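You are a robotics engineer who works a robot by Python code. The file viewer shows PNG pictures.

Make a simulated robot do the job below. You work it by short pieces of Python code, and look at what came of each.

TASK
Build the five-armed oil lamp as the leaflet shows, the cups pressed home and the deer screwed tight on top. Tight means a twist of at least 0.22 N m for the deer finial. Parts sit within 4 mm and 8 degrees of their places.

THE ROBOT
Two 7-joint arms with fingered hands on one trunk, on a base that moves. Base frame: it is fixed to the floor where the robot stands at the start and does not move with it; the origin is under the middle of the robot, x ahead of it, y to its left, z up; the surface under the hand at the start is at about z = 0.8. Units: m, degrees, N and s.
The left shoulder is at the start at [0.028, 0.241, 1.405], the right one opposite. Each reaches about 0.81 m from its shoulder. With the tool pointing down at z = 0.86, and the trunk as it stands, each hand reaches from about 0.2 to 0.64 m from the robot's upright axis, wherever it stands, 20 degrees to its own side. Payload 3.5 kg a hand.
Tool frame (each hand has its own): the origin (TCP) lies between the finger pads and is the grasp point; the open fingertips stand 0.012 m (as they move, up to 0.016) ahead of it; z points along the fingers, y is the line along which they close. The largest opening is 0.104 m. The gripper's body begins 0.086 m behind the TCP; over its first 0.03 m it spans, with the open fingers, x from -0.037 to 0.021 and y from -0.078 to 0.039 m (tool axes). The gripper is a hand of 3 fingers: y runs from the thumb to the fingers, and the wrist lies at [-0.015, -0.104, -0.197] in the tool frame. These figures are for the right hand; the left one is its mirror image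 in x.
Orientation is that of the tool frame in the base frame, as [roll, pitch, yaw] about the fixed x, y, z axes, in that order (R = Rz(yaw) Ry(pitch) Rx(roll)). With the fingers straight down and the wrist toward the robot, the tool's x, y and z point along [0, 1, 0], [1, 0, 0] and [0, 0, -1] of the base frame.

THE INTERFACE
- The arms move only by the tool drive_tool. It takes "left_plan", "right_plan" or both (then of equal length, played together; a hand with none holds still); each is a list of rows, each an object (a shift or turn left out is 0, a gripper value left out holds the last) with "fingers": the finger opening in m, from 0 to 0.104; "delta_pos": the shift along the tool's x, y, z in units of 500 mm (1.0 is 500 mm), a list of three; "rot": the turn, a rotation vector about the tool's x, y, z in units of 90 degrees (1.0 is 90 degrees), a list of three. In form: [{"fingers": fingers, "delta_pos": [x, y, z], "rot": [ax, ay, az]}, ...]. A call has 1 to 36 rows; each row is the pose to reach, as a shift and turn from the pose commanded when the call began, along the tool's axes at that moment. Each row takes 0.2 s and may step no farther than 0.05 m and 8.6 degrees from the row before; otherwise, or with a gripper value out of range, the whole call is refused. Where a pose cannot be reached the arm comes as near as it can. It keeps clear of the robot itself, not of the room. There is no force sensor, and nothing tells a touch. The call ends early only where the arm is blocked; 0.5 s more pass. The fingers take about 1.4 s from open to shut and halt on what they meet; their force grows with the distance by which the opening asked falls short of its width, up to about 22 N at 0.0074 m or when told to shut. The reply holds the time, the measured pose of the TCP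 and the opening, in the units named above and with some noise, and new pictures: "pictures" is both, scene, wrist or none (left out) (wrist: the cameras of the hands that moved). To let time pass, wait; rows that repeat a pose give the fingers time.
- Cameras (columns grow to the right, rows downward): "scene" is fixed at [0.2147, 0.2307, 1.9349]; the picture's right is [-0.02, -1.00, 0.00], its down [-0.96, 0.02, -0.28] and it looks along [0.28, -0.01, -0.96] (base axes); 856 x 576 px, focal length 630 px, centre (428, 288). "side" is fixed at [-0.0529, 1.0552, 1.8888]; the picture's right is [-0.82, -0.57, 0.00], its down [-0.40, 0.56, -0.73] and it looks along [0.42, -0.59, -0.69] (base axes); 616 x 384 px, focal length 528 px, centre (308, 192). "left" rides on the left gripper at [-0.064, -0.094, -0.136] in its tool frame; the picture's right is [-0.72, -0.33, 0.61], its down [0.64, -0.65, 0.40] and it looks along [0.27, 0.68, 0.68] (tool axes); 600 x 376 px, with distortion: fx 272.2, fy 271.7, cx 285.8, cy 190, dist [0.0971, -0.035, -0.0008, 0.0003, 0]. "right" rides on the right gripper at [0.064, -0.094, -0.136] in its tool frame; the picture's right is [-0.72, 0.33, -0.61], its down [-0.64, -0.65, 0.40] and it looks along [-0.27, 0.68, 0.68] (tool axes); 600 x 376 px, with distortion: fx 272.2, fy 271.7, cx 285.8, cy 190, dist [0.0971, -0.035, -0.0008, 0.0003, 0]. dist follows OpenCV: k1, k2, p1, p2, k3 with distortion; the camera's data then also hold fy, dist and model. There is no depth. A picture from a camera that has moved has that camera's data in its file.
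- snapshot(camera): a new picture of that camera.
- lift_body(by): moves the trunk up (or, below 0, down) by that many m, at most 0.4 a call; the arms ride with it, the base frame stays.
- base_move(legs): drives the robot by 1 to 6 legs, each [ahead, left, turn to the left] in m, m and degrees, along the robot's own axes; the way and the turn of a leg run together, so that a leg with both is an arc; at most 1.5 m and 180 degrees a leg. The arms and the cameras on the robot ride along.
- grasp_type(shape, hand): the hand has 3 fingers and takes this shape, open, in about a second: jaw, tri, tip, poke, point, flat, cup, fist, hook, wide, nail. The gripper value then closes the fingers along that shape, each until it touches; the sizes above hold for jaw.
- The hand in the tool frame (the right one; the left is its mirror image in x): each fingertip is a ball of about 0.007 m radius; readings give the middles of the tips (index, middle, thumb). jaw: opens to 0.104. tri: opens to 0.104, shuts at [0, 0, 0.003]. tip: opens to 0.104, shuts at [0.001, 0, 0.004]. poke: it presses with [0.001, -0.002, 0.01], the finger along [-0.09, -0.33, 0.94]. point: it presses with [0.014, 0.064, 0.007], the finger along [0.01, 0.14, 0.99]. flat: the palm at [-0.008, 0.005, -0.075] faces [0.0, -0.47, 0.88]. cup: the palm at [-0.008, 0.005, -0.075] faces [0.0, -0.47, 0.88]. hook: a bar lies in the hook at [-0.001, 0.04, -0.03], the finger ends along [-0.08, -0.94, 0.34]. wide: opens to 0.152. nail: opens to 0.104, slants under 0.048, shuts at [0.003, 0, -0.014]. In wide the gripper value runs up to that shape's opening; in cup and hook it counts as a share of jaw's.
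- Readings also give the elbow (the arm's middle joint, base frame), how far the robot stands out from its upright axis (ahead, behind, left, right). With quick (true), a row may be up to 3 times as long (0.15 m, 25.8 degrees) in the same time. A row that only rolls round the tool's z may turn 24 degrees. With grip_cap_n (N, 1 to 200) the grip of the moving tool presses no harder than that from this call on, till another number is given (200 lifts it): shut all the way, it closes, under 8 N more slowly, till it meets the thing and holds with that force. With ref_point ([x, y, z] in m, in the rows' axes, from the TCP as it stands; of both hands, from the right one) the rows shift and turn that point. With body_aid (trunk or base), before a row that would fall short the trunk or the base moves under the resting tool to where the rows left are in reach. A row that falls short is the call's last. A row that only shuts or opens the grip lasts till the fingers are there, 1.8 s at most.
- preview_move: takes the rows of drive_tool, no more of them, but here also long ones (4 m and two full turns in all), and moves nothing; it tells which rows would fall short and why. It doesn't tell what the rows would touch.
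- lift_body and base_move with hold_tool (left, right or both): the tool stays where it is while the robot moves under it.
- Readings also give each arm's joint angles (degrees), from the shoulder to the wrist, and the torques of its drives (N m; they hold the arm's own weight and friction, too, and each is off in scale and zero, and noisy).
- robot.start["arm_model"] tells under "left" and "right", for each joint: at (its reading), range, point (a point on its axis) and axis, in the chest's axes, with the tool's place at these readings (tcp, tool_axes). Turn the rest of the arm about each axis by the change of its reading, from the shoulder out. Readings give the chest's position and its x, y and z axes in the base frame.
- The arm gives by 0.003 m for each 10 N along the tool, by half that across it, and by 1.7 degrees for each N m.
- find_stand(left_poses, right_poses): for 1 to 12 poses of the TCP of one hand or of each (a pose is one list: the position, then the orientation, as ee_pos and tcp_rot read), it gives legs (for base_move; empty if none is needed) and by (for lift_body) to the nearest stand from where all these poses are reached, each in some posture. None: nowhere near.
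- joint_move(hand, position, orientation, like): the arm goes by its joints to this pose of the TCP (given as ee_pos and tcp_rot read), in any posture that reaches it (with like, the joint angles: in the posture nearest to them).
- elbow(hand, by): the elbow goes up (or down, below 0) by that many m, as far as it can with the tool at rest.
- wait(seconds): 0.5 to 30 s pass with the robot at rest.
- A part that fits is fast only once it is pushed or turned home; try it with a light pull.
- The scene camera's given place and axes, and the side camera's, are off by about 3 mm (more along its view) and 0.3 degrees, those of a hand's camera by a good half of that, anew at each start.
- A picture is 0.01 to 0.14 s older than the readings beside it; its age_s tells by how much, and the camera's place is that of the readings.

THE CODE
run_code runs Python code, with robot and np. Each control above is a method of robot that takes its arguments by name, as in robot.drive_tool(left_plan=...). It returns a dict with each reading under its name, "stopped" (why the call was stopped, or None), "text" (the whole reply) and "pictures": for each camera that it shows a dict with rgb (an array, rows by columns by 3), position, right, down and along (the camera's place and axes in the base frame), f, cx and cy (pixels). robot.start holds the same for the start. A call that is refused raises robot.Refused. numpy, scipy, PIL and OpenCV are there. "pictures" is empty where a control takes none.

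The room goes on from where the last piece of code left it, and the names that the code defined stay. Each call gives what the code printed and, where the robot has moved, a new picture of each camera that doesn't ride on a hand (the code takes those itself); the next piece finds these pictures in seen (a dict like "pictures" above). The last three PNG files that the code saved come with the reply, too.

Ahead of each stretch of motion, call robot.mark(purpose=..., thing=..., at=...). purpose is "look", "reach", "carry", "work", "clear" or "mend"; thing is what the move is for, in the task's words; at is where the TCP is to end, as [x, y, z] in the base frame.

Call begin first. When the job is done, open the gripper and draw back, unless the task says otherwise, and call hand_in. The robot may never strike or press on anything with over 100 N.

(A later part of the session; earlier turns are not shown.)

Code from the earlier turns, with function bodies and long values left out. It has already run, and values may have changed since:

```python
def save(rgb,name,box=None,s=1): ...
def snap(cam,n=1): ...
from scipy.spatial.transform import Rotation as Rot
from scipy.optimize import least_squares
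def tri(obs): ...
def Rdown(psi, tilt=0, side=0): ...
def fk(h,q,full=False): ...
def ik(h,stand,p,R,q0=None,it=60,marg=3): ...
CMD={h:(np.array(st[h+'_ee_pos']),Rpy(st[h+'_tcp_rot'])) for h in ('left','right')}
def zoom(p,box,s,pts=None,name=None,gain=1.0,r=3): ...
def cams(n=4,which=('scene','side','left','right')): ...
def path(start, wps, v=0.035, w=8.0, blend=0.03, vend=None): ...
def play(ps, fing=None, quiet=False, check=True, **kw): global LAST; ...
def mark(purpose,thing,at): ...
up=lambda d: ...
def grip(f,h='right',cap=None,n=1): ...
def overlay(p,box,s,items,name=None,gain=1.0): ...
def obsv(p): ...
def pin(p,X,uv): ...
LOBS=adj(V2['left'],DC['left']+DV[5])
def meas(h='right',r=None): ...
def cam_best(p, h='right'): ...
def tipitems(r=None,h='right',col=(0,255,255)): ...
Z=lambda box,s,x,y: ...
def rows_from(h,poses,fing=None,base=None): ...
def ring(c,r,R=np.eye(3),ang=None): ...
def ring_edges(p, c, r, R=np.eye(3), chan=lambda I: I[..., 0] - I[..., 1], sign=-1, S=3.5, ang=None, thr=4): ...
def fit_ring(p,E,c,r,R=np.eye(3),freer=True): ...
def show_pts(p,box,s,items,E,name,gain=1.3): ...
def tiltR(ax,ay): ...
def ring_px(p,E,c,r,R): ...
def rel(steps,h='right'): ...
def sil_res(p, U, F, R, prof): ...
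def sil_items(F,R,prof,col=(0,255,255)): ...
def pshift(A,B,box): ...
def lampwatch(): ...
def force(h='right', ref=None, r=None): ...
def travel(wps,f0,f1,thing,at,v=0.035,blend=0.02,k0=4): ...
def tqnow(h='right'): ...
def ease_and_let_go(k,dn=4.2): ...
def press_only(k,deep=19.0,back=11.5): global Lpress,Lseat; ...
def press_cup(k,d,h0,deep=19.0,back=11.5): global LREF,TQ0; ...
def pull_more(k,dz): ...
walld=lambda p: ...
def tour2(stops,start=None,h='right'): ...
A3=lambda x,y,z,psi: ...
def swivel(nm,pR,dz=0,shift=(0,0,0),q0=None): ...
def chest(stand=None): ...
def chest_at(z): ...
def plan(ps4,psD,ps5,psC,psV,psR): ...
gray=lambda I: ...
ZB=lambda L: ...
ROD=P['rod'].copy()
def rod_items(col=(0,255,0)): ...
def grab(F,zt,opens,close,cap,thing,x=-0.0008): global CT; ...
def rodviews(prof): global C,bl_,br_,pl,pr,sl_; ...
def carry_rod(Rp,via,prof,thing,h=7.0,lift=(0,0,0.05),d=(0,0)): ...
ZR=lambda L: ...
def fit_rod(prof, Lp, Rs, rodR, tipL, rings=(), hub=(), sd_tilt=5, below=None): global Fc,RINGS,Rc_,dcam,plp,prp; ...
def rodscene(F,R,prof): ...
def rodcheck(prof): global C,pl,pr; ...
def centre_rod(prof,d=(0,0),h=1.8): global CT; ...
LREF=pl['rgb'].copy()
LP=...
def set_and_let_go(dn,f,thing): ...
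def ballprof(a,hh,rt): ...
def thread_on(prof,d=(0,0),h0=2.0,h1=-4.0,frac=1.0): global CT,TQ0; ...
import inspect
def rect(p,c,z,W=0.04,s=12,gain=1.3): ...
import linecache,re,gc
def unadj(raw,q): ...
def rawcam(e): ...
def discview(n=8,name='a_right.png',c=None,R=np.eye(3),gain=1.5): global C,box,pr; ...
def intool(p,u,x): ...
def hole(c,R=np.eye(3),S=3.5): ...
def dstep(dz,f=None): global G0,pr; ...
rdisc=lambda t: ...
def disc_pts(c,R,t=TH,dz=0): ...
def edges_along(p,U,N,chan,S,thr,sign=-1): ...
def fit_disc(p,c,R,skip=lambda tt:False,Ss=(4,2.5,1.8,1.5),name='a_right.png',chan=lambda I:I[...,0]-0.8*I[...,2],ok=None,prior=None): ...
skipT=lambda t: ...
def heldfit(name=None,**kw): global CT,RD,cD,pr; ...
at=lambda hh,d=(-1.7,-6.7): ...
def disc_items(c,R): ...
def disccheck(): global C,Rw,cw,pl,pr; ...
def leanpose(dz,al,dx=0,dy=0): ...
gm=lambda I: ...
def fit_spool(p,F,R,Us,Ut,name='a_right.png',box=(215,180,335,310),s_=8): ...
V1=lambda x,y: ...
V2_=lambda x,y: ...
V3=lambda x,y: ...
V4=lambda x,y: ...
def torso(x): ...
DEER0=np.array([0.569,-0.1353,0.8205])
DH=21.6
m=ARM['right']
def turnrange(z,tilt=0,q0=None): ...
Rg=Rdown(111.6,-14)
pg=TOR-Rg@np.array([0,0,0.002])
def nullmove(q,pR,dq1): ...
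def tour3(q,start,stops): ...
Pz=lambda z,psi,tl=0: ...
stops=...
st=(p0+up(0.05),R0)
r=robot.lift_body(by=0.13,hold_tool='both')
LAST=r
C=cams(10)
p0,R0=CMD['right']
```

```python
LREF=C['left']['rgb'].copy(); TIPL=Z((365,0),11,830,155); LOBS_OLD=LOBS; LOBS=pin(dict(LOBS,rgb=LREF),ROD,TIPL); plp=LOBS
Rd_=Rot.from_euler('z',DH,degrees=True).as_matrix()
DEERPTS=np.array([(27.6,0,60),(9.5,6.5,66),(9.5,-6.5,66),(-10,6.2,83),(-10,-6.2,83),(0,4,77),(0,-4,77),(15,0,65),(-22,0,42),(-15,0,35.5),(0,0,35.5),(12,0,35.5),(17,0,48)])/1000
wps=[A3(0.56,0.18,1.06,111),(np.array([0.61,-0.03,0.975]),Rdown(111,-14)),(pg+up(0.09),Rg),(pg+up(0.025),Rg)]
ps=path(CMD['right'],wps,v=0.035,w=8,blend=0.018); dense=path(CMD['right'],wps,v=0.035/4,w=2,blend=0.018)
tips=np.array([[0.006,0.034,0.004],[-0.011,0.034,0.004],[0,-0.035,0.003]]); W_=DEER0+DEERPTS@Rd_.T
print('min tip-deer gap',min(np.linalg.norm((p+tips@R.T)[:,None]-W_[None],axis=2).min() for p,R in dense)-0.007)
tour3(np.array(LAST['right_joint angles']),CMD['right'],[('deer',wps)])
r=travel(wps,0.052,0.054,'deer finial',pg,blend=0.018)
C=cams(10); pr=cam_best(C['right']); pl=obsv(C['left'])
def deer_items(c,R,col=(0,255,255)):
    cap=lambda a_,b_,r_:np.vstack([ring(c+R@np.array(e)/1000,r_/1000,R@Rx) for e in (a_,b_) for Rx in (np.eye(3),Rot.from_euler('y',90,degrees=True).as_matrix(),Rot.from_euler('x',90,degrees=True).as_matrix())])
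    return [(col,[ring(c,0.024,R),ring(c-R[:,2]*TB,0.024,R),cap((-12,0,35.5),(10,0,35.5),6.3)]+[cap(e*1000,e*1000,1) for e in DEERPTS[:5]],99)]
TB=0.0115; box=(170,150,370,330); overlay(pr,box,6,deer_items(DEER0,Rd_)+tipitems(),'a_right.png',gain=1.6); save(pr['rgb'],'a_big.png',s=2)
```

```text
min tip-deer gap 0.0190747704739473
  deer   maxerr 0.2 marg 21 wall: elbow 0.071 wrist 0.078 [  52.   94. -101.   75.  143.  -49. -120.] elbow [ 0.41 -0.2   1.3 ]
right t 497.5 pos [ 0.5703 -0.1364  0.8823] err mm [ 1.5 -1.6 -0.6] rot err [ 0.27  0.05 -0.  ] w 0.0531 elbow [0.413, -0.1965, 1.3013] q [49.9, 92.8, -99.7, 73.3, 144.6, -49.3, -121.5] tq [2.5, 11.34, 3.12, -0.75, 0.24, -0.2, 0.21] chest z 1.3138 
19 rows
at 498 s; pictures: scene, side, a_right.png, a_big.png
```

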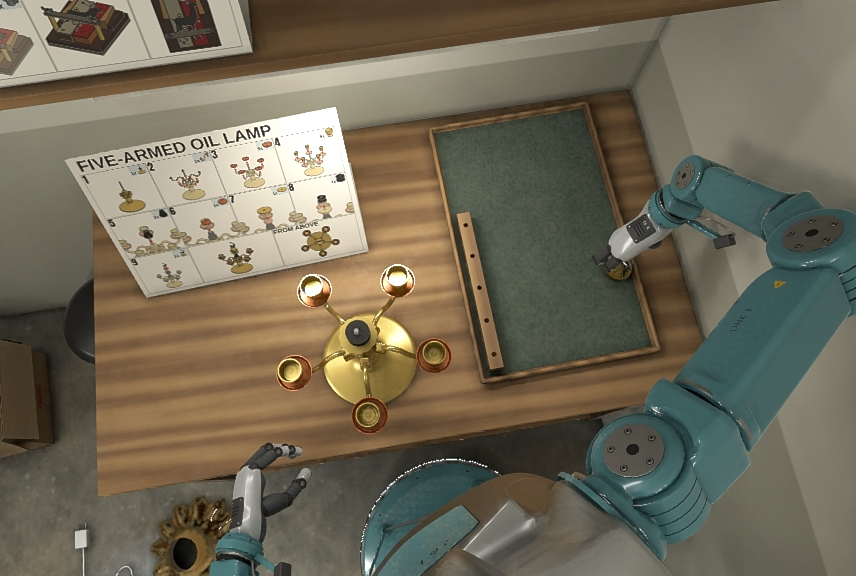

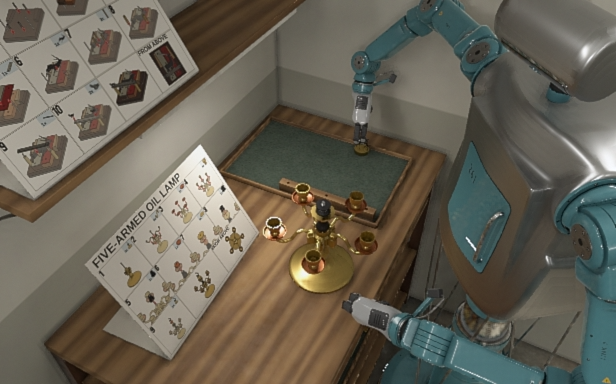

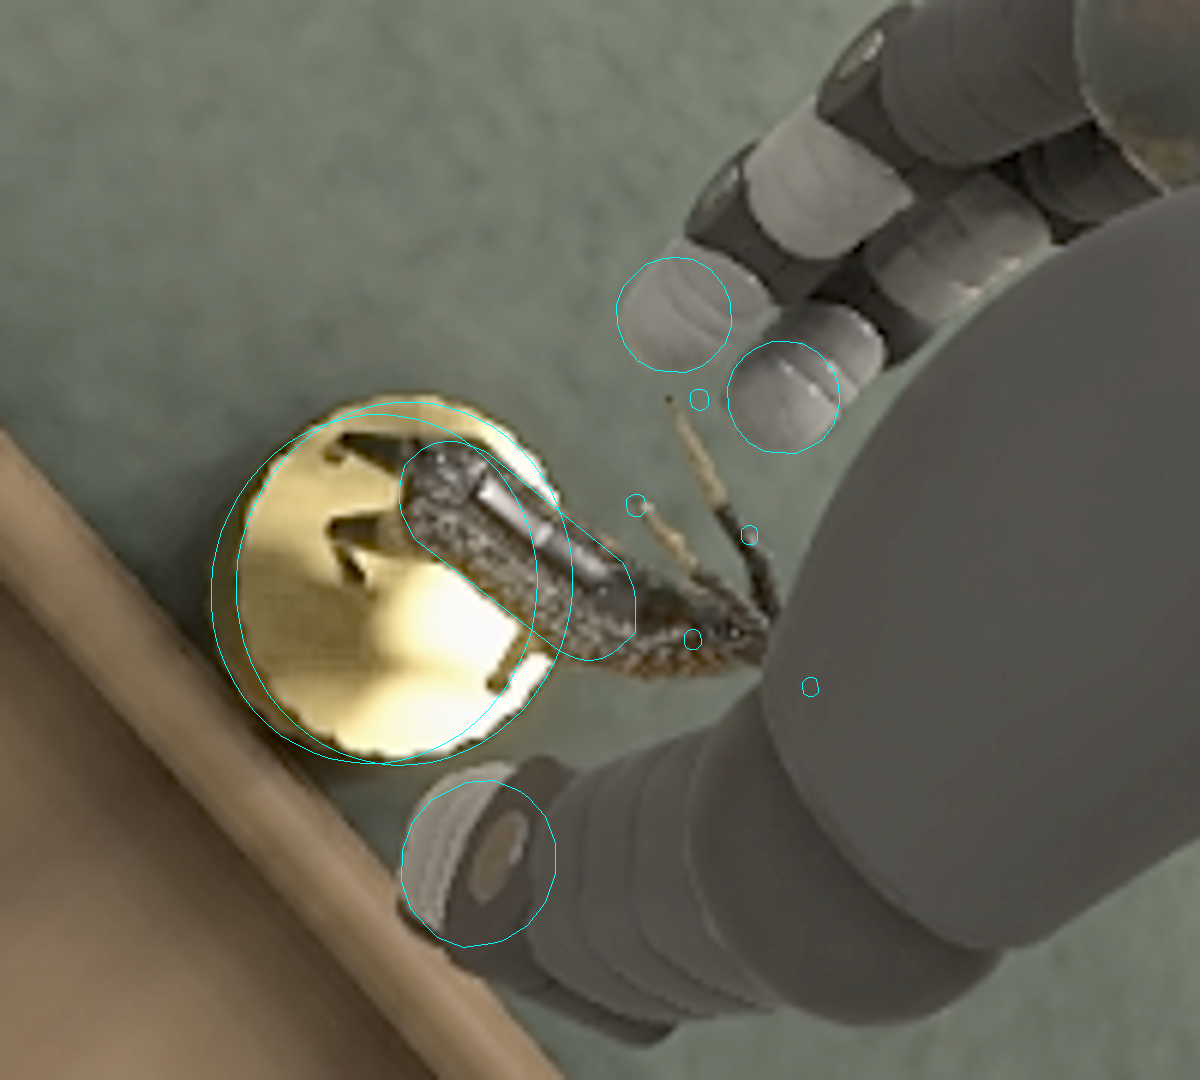

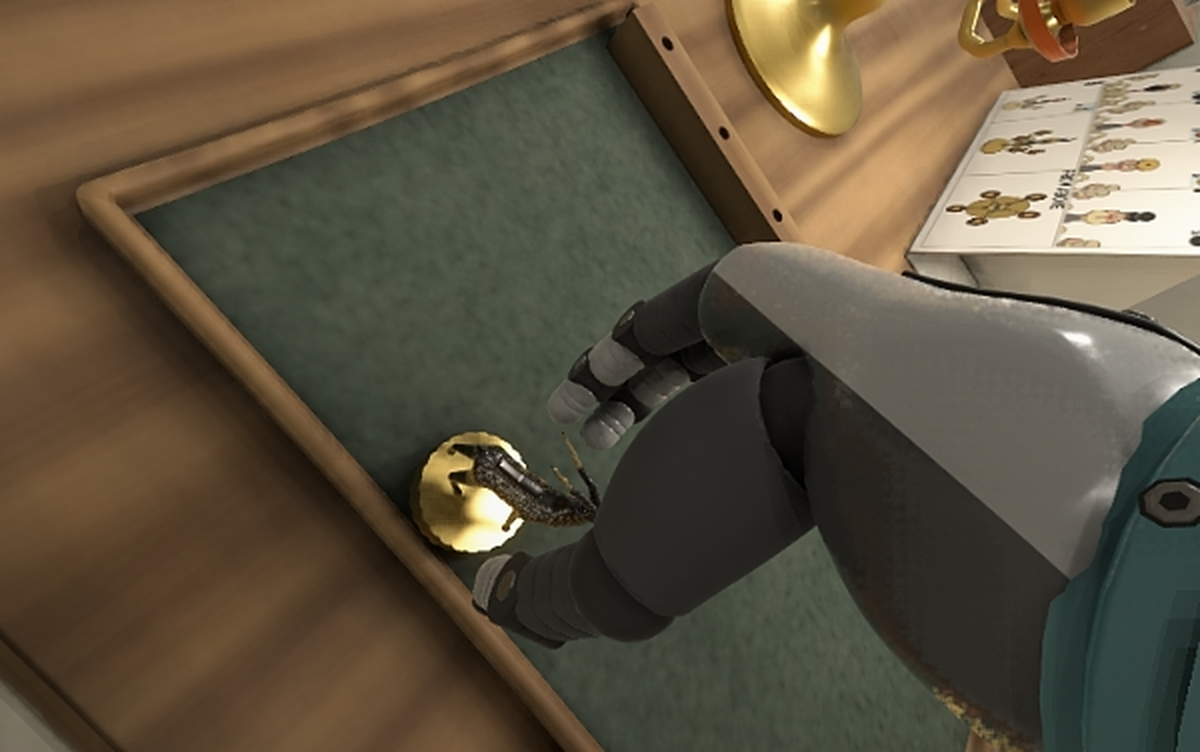

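```python
DEER_R3=pr
Eb=ring_edges(pr,DEER0+np.array([0,0.0005,0]),0.024,chan=lambda I:I[...,0],S=3,ang=np.arange(0,360,4.),thr=10); cb,rb,e=fit_ring(pr,Eb,DEER0,0.024); print(cb,rb,e,len(Eb))
for nm,ob in [('hornR',[V2_(973,103),V3(622,300),(pr,Z(box,6,641,503))]),('hornL',[V2_(1187,265),V3(540,385),(pr,Z(box,6,669,399))]),('hoof FR',[V2_(348,1110),(pr,Z(box,6,497,684))]),('hoof HR',[V2_(520,712),(pr,Z(box,6,357,579))])]:
    X,e=tri(ob); print(nm,(Rd_.T@(X-cb)*1000).round(1),e.round(1))
DEER0=cb; TOR=np.r_[DEER0[:2],0.856]; p0,R0=CMD['right']; pm,Rm=meas('right')
tg=TOR-Rm@np.array([-0.0005,0,0.0015]); p1=p0+(tg-pm)-up(0.0005); print((p1-p0)*1000)
mark('reach','deer finial',tg)
play({'right':[(np.r_[(p0+0.9*(p1-p0))[:2],p1[2]+0.014],R0),(p1+up(0.005),R0),(p1,R0)]},{'right':[0.048,0.040,0.034]},check=False); pm,Rm=meas('right'); print('torso in tool',(Rm.T@(TOR-pm)*1000).round(1))
pr=cam_best(snap('right',8)); box=(190,170,350,320); overlay(pr,box,7,deer_items(DEER0,Rd_)+tipitems(),'a_right.png',gain=1.8)
```

```text
[ 0.5682 -0.1348  0.8205] 0.023812576607713166 0.16743324123032893 85
hornR [-9.3 -6.7 83.8] [-0.1  0.2  1.2  1.7  0.5  0.1]
hornL [-10.    5.8  77.7] [ 0.1 -0.3 -1.   0.6  0.   0.5]
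hoof FR [18.1 -5.8  1.7] [-0.1 -0.   0.  -0.1]
hoof HR [-6.8 -6.2  3.1] [-0.1 -0.   0.1 -0.2]
[ -2.7197   1.7957 -25.3922]
right t 498.6 pos [ 0.5675 -0.1346  0.8571] err mm [ 1.4 -1.6 -0.5] rot err [ 0.28  0.06 -0.01] w 0.0383 elbow [0.4192, -0.1858, 1.2879] q [47.6, 89.1, -101.7, 70.0, 149.3, -46.9, -125.5] tq [3.23, 11.72, 2.9, -0.88, 0.23, -0.22, 0.2] chest z 1.3138 
torso in tool [-0.6 -0.1  1.2]
at 499 s; pictures: scene, side, a_right.png
```

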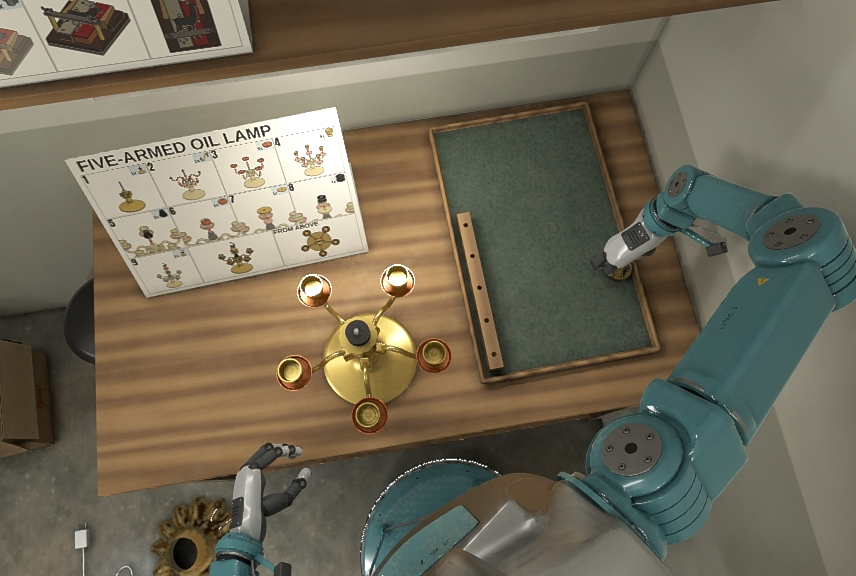

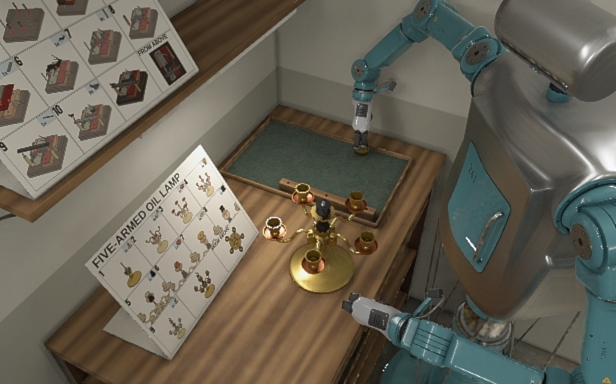

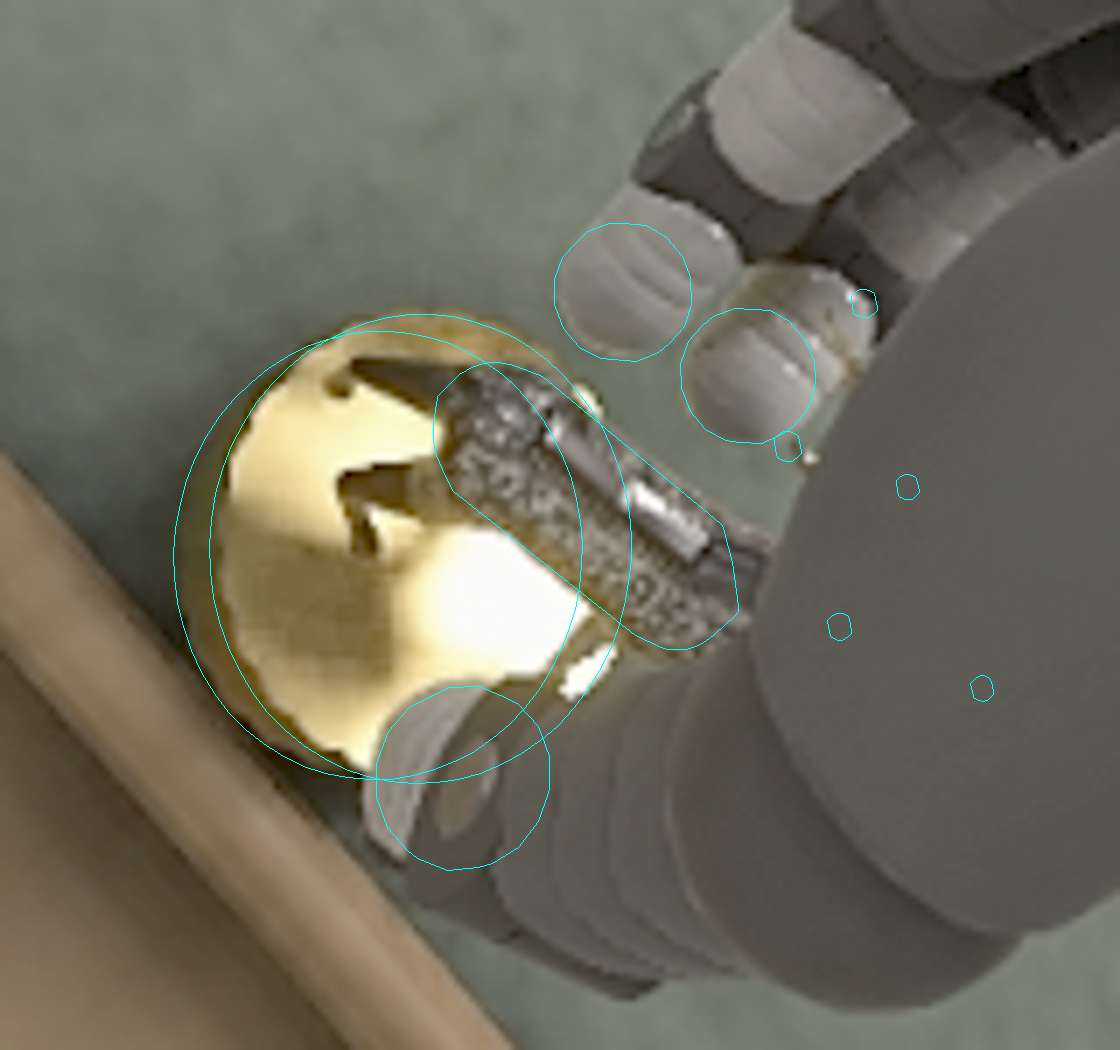

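```python
GA=pr; r=grip(0.003,cap=14,n=2)
pr=cam_best(snap('right',8)); overlay(pr,box,7,deer_items(DEER0,Rd_)+tipitems(),'a_right.png',gain=1.8); G0=pr
print(pshift(GA['rgb'],pr['rgb'],(215,210,255,262)))
```

```text
right t 500.6 pos [ 0.5675 -0.1345  0.8575] err mm [ 1.3 -1.5 -0. ] rot err [ 0.29  0.01 -0.02] w 0.0104 elbow [0.4214, -0.1865, 1.2859] q [47.6, 89.2, -101.6, 70.0, 149.2, -46.9, -125.4] tq [3.55, 11.86, 2.91, -0.99, 0.22, -0.22, 0.18] chest z 1.3138 
tips [[0.0063, 0.0102, 0.0039], [-0.0113, 0.0112, 0.0037], [0.0008, -0.0149, 0.003]]
[-1.9224  3.8217]
at 501 s; pictures: scene, side, a_right.png
```

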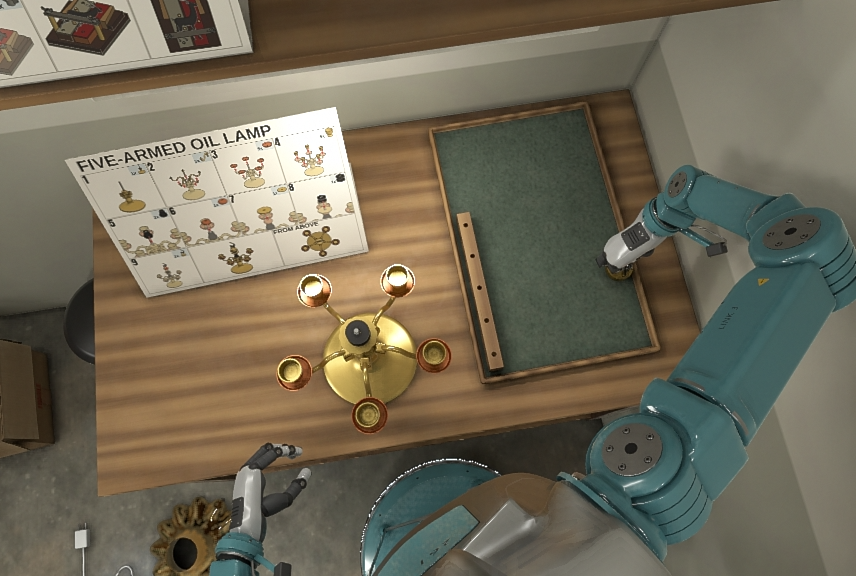

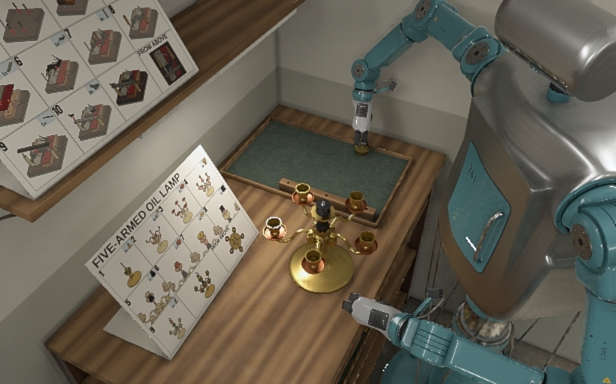

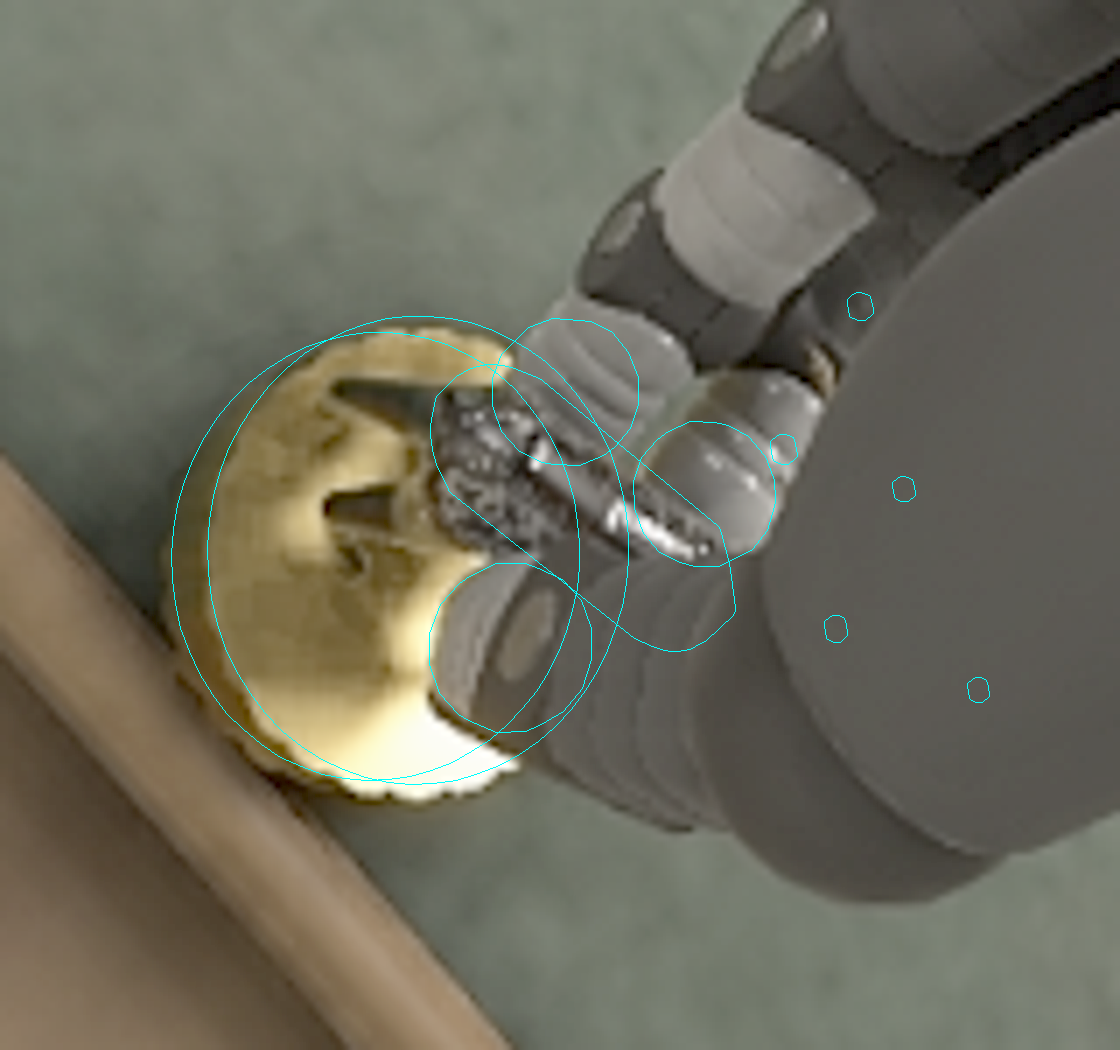

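```python
mark('carry','deer finial',(0.414,0.3275,1.087)); TQ0=tqnow()
r=play({'right':rel([(0,0.3,4),(0,1,11),(0,2,20)])},check=False); print(r['right_fingertips'],force(ref=TQ0)[0])
pr=cam_best(snap('right',8)); pm,Rm=meas('right'); G1=pr
print(pshift(G0['rgb'],pr['rgb'],(232,218,262,255)))
def fit_base(p,c,R,Ss=(4,2.5,2),name='a_right.png',skip=None,sd=6,tor=None):
    pm,Rm=meas('right')
    for S in Ss:
        an=np.arange(0,360,4.); X=ring(c,0.024,R,an); tt=np.degrees(np.arctan2(*(((X-c)@Rm)[:,1::-1].T)))%360; an=an[[not skip(t) for t in tt]]
        Eb=ring_edges(p,c,0.024,R,chan=lambda I:I[...,0],S=S,ang=an,thr=7); un=lambda x:(c+x[:3]/1000,tiltR(*x[3:5])@R)
        def f(x):
            c_,R_=un(x); o=[ring_px(p,Eb,c_,0.0238,R_)/0.4,x[3:]/sd,x[:3]/5]
            if tor is not None: o.append((Rm.T@(c_+R_[:,2]*0.0355-pm)-tor)*1000/np.array([1.5,0.8,1.5]))
            return np.concatenate(o)
        s=least_squares(f,np.zeros(5),loss='soft_l1',jac=lambda x:np.array([(f(x+0.05*e)-f(x-0.05*e))/0.1 for e in np.eye(5)]).T,max_nfev=12); c,R=un(s.x)
    print('base top in tool',(Rm.T@(c-pm)*1000).round(1),'torso',(Rm.T@(c+R[:,2]*0.0355-pm)*1000).round(1),'tilt world',np.degrees(R[:2,2]).round(1),'n',len(Eb),'res',np.median(np.abs(s.fun)).round(2))
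    if name: show_pts(p,box,7,deer_items(c,R),Eb,name,gain=1.6)
    return c,R
skipD=lambda t:(110<t<262)
cB,RB=fit_base(pr,DEER0+np.array([0.0007,-0.0005,0.02]),Rd_,skip=skipD,tor=np.array([-0.0008,-0.002,0.001]))
```

```text
right t 501.5 pos [ 0.5683 -0.1317  0.8786] err mm [ 2.2 -0.6  1. ] rot err [ 0.32 -0.09  0.  ] w 0.0101 elbow [0.4125, -0.1967, 1.3003] q [49.1, 92.6, -99.3, 74.2, 144.5, -48.0, -121.0] tq [3.29, 11.37, 3.41, -1.39, 0.44, -0.47, 0.14] chest z 1.3138 
[[0.0063, 0.0102, 0.0039], [-0.0113, 0.0112, 0.0037], [0.0008, -0.0149, 0.003]] [-0.2  0.3  2.4]
[-0.2105 -0.27  ]
base top in tool [ 2.2  8.2 42.1] torso [-11.9  -7.6  13.6] tilt world [26.1 -4.6] n 45 res 0.88
at 502 s; pictures: scene, side, a_right.png
```

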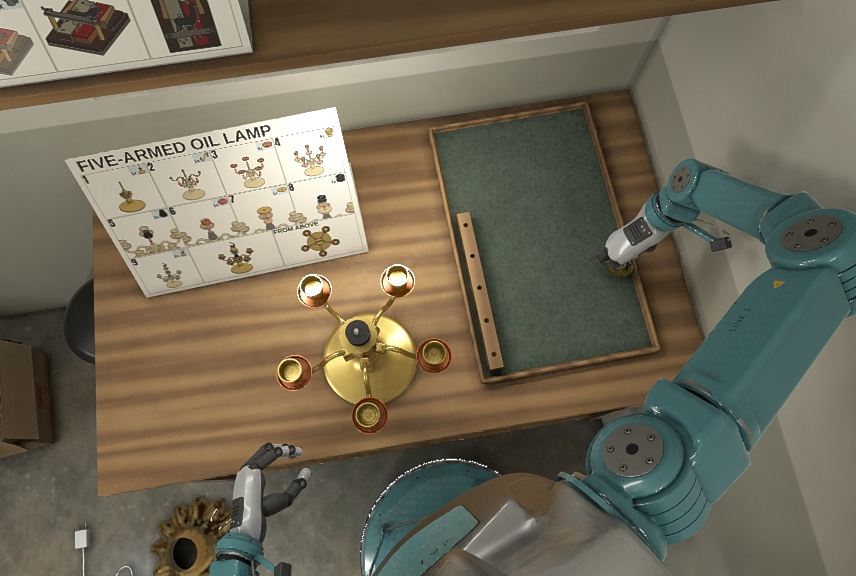

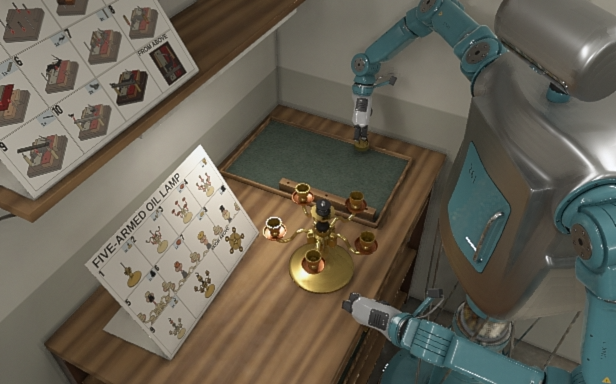

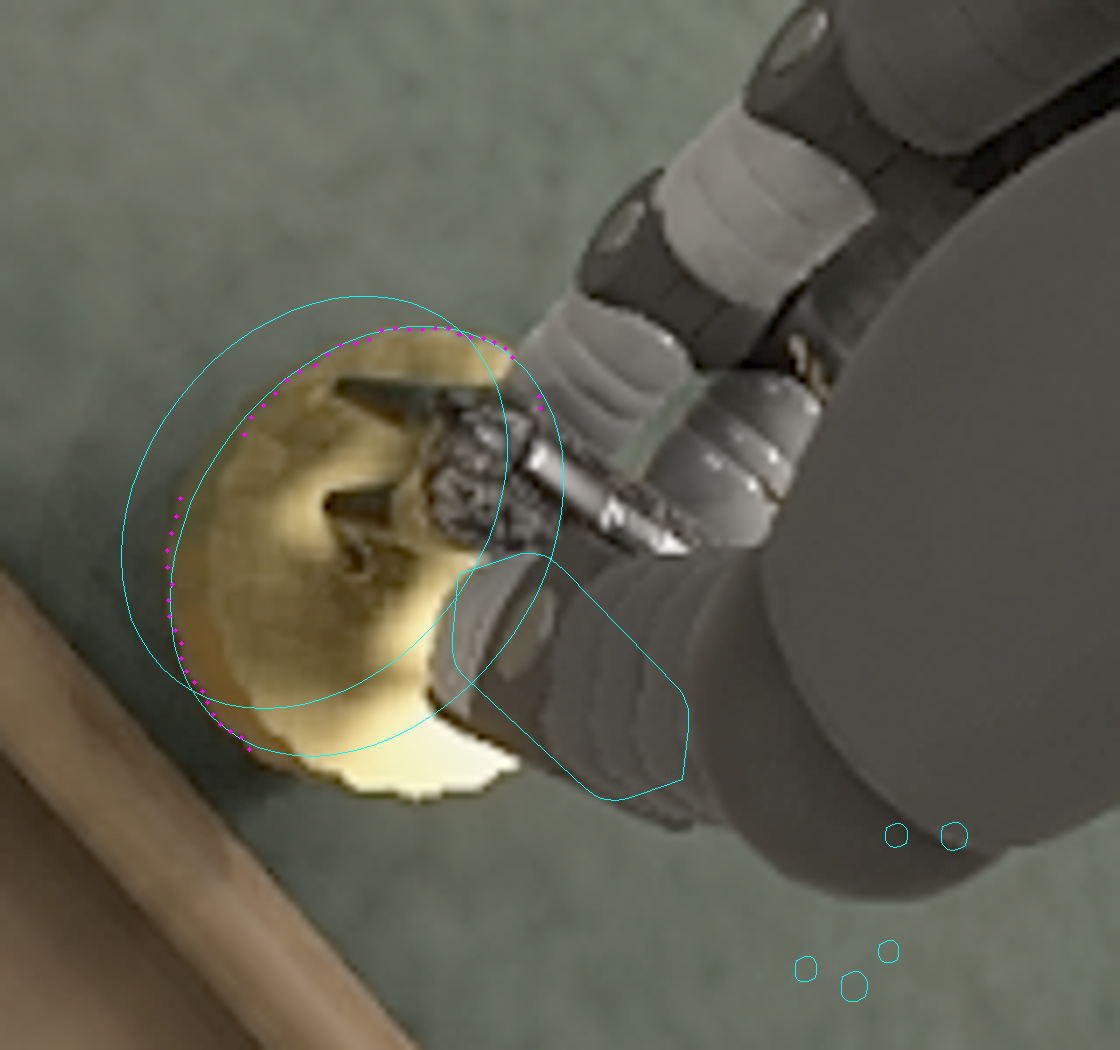

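```python
BASE=lambda tb:np.array([[0,0],[0.0238,0],[0.0238,tb],[0,tb]])
Us=[Z(box,7,*u) for u in [(505,348),(470,333),(420,327),(370,337),(320,358),(280,385),(243,420),(205,465),(178,510),(167,570),(174,640),(200,700),(245,750),(290,772),(345,790),(415,800),(470,790),(515,767)]]
Ut=np.array([Z(box,7,*u) for u in [(208,560),(222,640),(258,715),(305,760),(215,490)]])
c0=DEER0+np.array([0.001,0.001,0.021]); un=lambda x:(c0+x[:3]/1000,tiltR(*x[3:5])@Rd_,x[5]/1000)
def f(x):
    c_,R_,tb=un(x); return np.concatenate([sil_res(pr,Us,c_-R_[:,2]*tb,R_,BASE(tb))/0.35,ring_px(pr,Ut,c_,0.0238,R_)/0.6,x[3:5]/3,(Rm.T@(c_+R_[:,2]*0.0355-pm)*1000-[-0.8,-2,0.7])/np.array([1.5,0.7,1.0]),[(x[5]-11.5)/1.5]])
s=least_squares(f,np.r_[np.zeros(5),11.5],loss='soft_l1',jac=lambda x:np.array([(f(x+0.05*e)-f(x-0.05*e))/0.1 for e in np.eye(6)]).T,max_nfev=15); cB,RB,TB=un(s.x)
print('TB',TB,'base top in tool',(Rm.T@(cB-pm)*1000).round(1),'torso',(Rm.T@(cB+RB[:,2]*0.0355-pm)*1000).round(1),'tilt',np.degrees(RB[:2,2]).round(1),np.sqrt(np.mean(s.fun**2)))
show_pts(pr,box,7,deer_items(cB,RB),list(Us)+list(Ut),'a_right.png',gain=1.6)
CT=(Rm.T@(cB-RB[:,2]*TB-pm),Rm.T@RB); print(CT[0]*1000)
for psi in (110,160,200):
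    Rp=Rot.from_euler('z',psi-111.6,degrees=True).as_matrix()@CMD['right'][1]; pe=ROD+up(0.005)-Rp@CT[0]
    print(psi); tour3(np.array(LAST['right_joint angles']),CMD['right'],[('rod',[(CMD['right'][0]+np.array([0,0.01,0.04]),CMD['right'][1]),(np.array([0.58,0.0,1.0]),CMD['right'][1]),(np.array([0.51,0.19,1.11]),Rot.from_euler('z',(psi-111.6)*0.6,degrees=True).as_matrix()@CMD['right'][1]),(pe+up(0.025),Rp),(pe,Rp)])])
```

```text
TB 0.013744095485688688 base top in tool [-1.2  6.8 35.3] torso [-0.2 -1.8  0.9] tilt [-1.5 -0.9] 1.0081500747421095
[-1.5466 10.0969 48.661 ]
110
  rod    maxerr 0.1 marg 22 wall: elbow 0.077 wrist 0.084 [ 74.  48. -67. 116.  83. -80.  -3.] elbow [0.5  0.02 1.25]
160
  rod    maxerr 0.1 marg 22 wall: elbow 0.077 wrist 0.084 [ 76.  41. -68. 105.  99. -91. -55.] elbow [0.5  0.05 1.25]
200
  rod    maxerr 0.1 marg 9 wall: elbow 0.077 wrist 0.084 [  77.   35.  -69.   99.  102. -105.  -91.] elbow [0.49 0.09 1.25]
at 502 s; pictures: a_right.png
```

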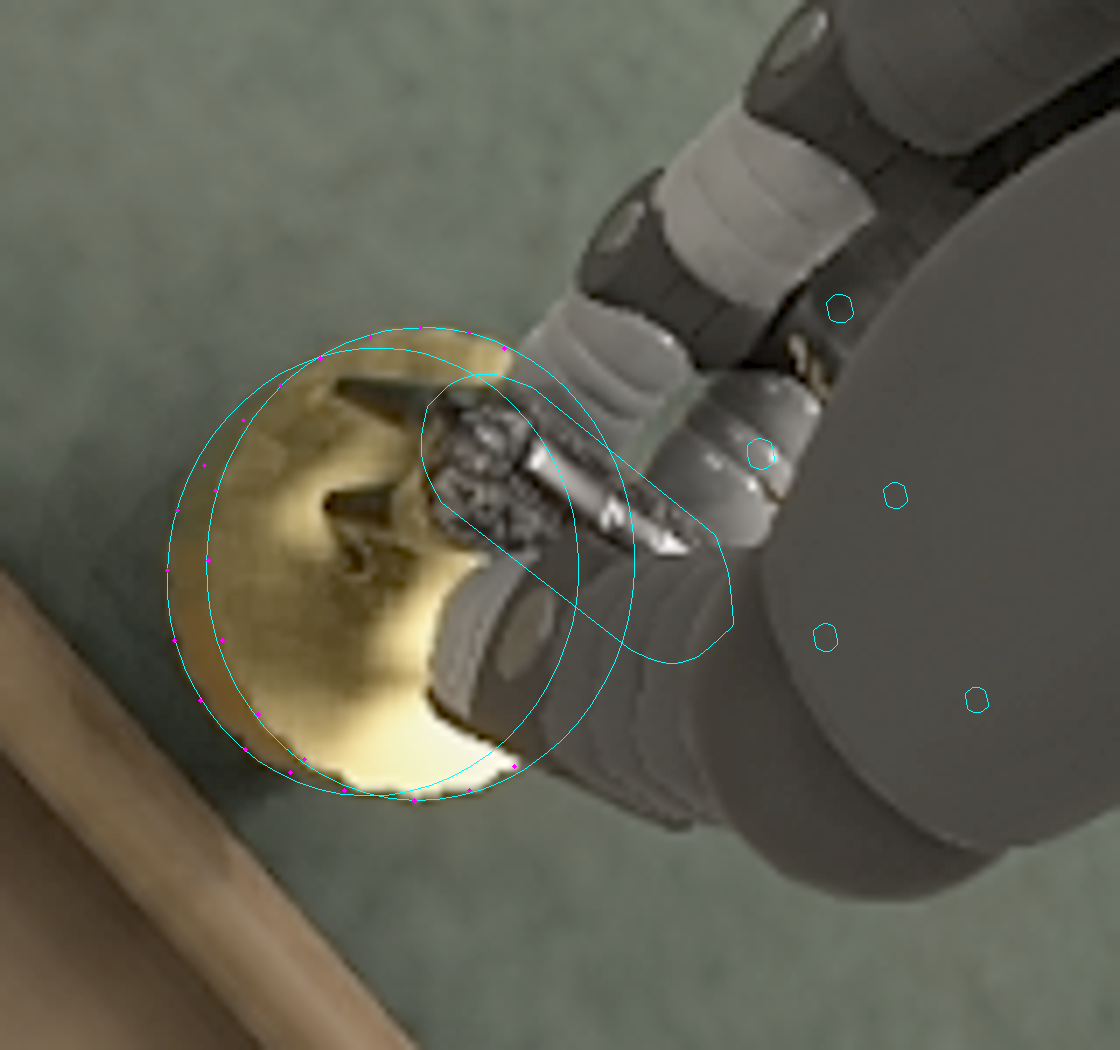

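```python
TB=0.013; CT=(Rm.T@(cB-RB[:,2]*TB-pm),Rm.T@RB); DEERP=BASE(TB); p0,R0=CMD['right']; Rz=lambda d:Rot.from_euler('z',d,degrees=True).as_matrix()
Rp=Rz(140-111.6)@R0; pe=ROD+np.array([-0.0025,0.001,0.0055])-Rp@CT[0]
wps=[(p0+np.array([0,0.015,0.04]),R0),(np.array([0.58,0.0,1.0]),Rz(6)@R0),(np.array([0.51,0.19,1.115]),Rz(18)@R0),(pe+up(0.028),Rp),(pe,Rp)]
ps=path(CMD['right'],wps,v=0.03,w=7,blend=0.018)
if ps[-2][0][2]-ps[-1][0][2]>0.007: ps=ps[:-1]+[(pe+up(0.003),Rp),ps[-1]]
mark('carry','deer finial',pe); r=play({'right':ps}); print(len(ps),r['right_fingertips'])
C=cams(10); pr=cam_best(C['right']); pl=obsv(C['left']); pm,Rm=meas('right'); F=pm+Rm@CT[0]
br_=(140,180,330,340); overlay(pr,br_,6,sil_items(F,Rm@CT[1],DEERP)+rod_items(),'a_right.png',gain=1.4)
bl_=(395,0,490,50); sl_=16; overlay(pl,bl_,sl_,rod_items(),'a_left.png',gain=1.5); lampwatch()
```

```text
right t 506.6 pos [0.4108 0.3263 1.093 ] err mm [ 1.9 -2.3  0.9] rot err [ 0.19 -0.1  -0.06] w 0.0102 elbow [0.4998, 0.0295, 1.2602] q [77.1, 45.5, -70.6, 109.2, 95.1, -82.1, -35.7] tq [11.88, 1.51, 5.78, 1.69, 0.42, 0.44, 0.14] chest z 1.3162 
23 [[0.0046, 0.0094, 0.0037], [-0.0113, 0.0112, 0.0037], [0.0008, -0.0149, 0.003]]
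lamp px {'leaflet': [0.15, 0.38], 'hub': [-0.24, 0.14], 'baseR': [-0.24, 0.14], 'baseL': [-0.22, -0.12], 'cupE': [-0.12, 0.18]}
at 507 s; pictures: scene, side, a_right.png, a_left.png
```

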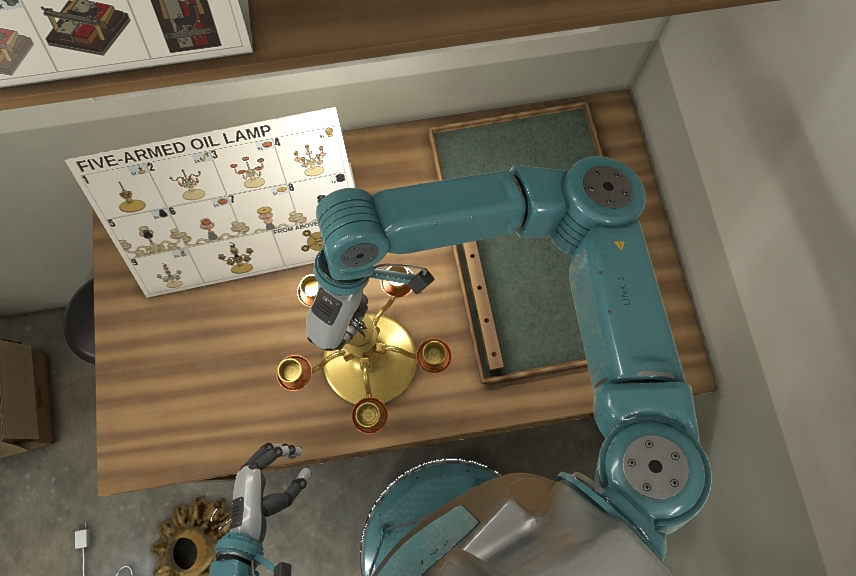

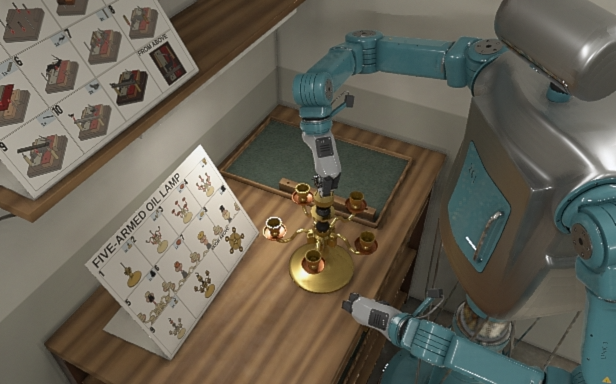

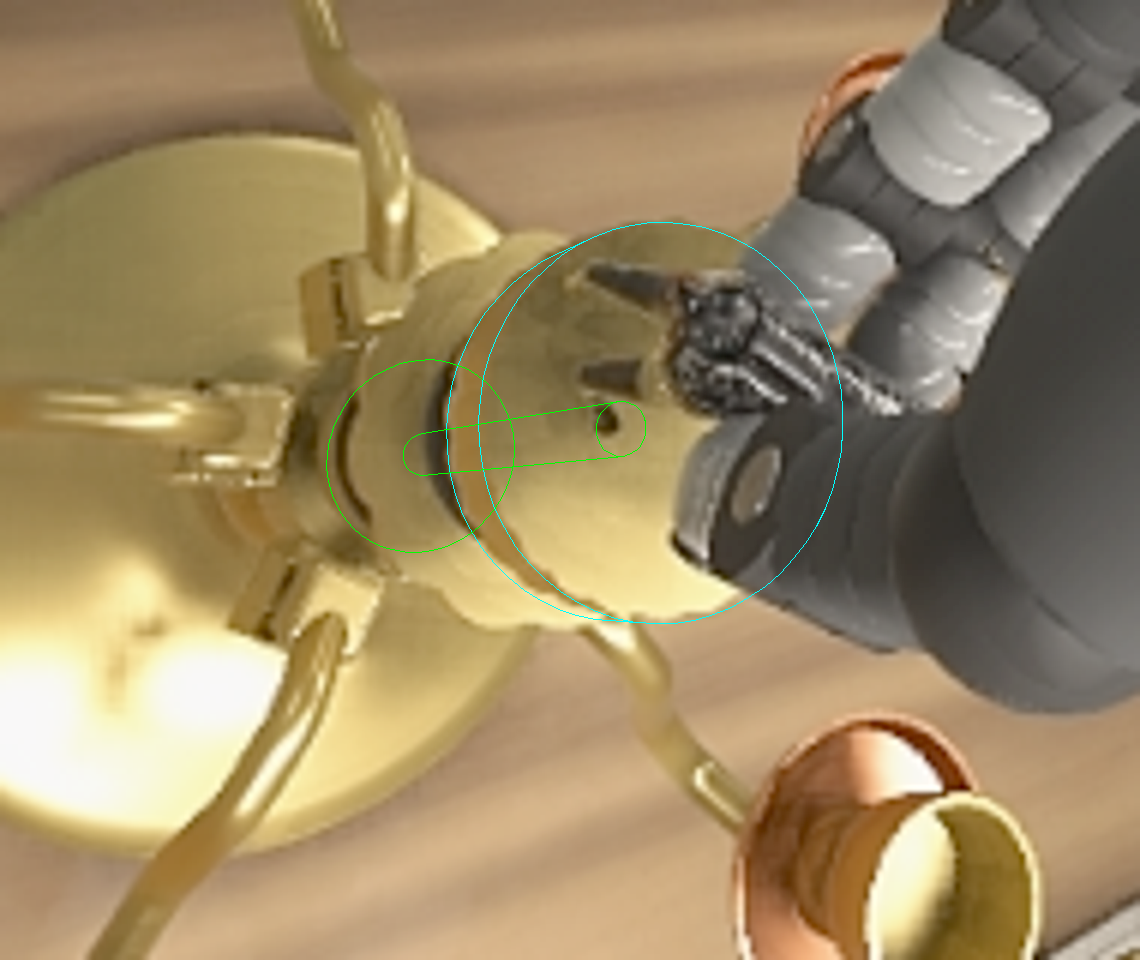

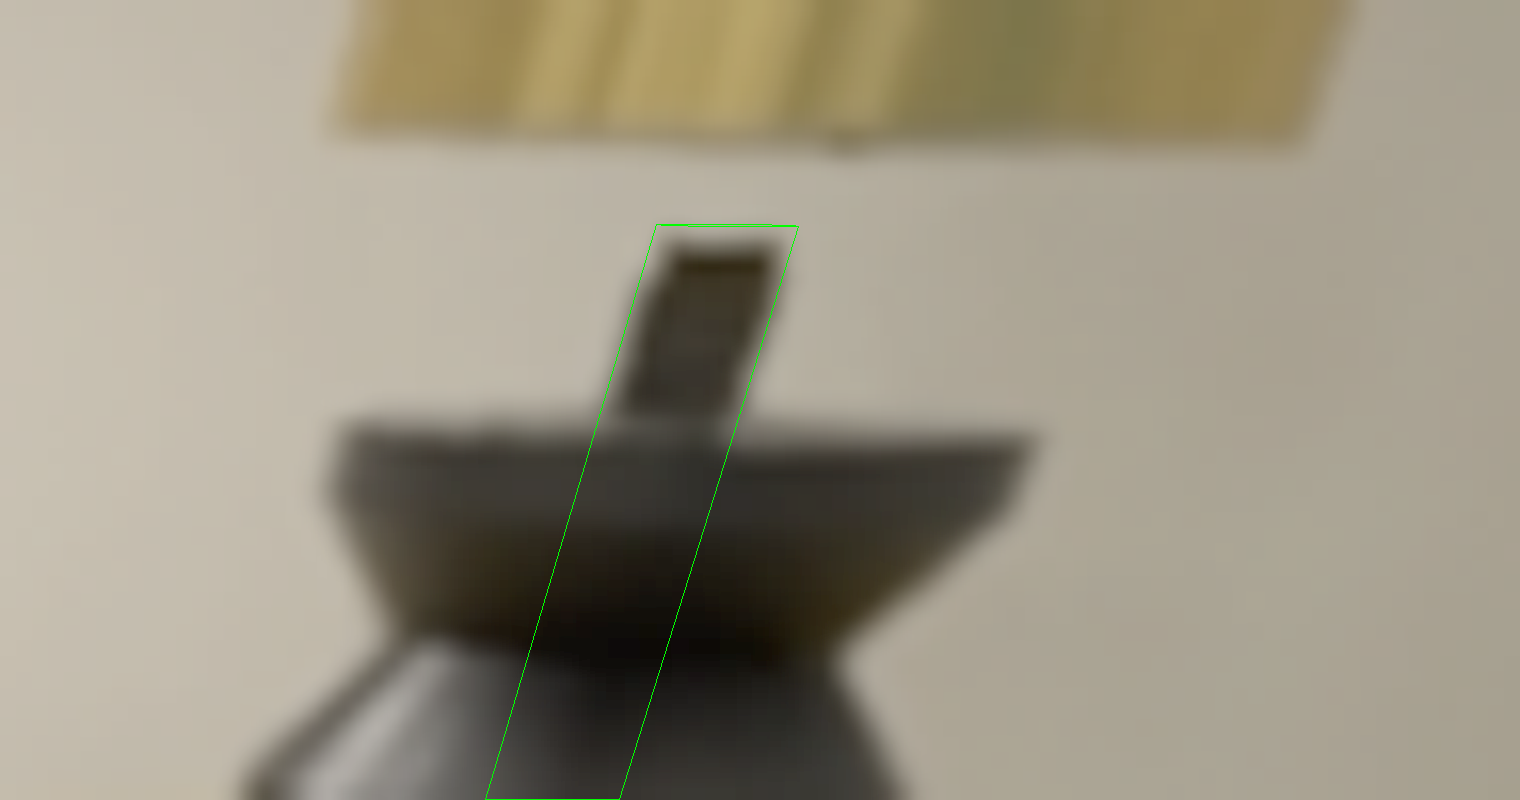

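```python
br2=(180,205,280,295); zoom(pr,br2,12,name='a_right.png',gain=1.0)
print(pr['position'])
```

```text
[0.4157 0.2405 1.2454]
at 507 s; pictures: a_right.png
```

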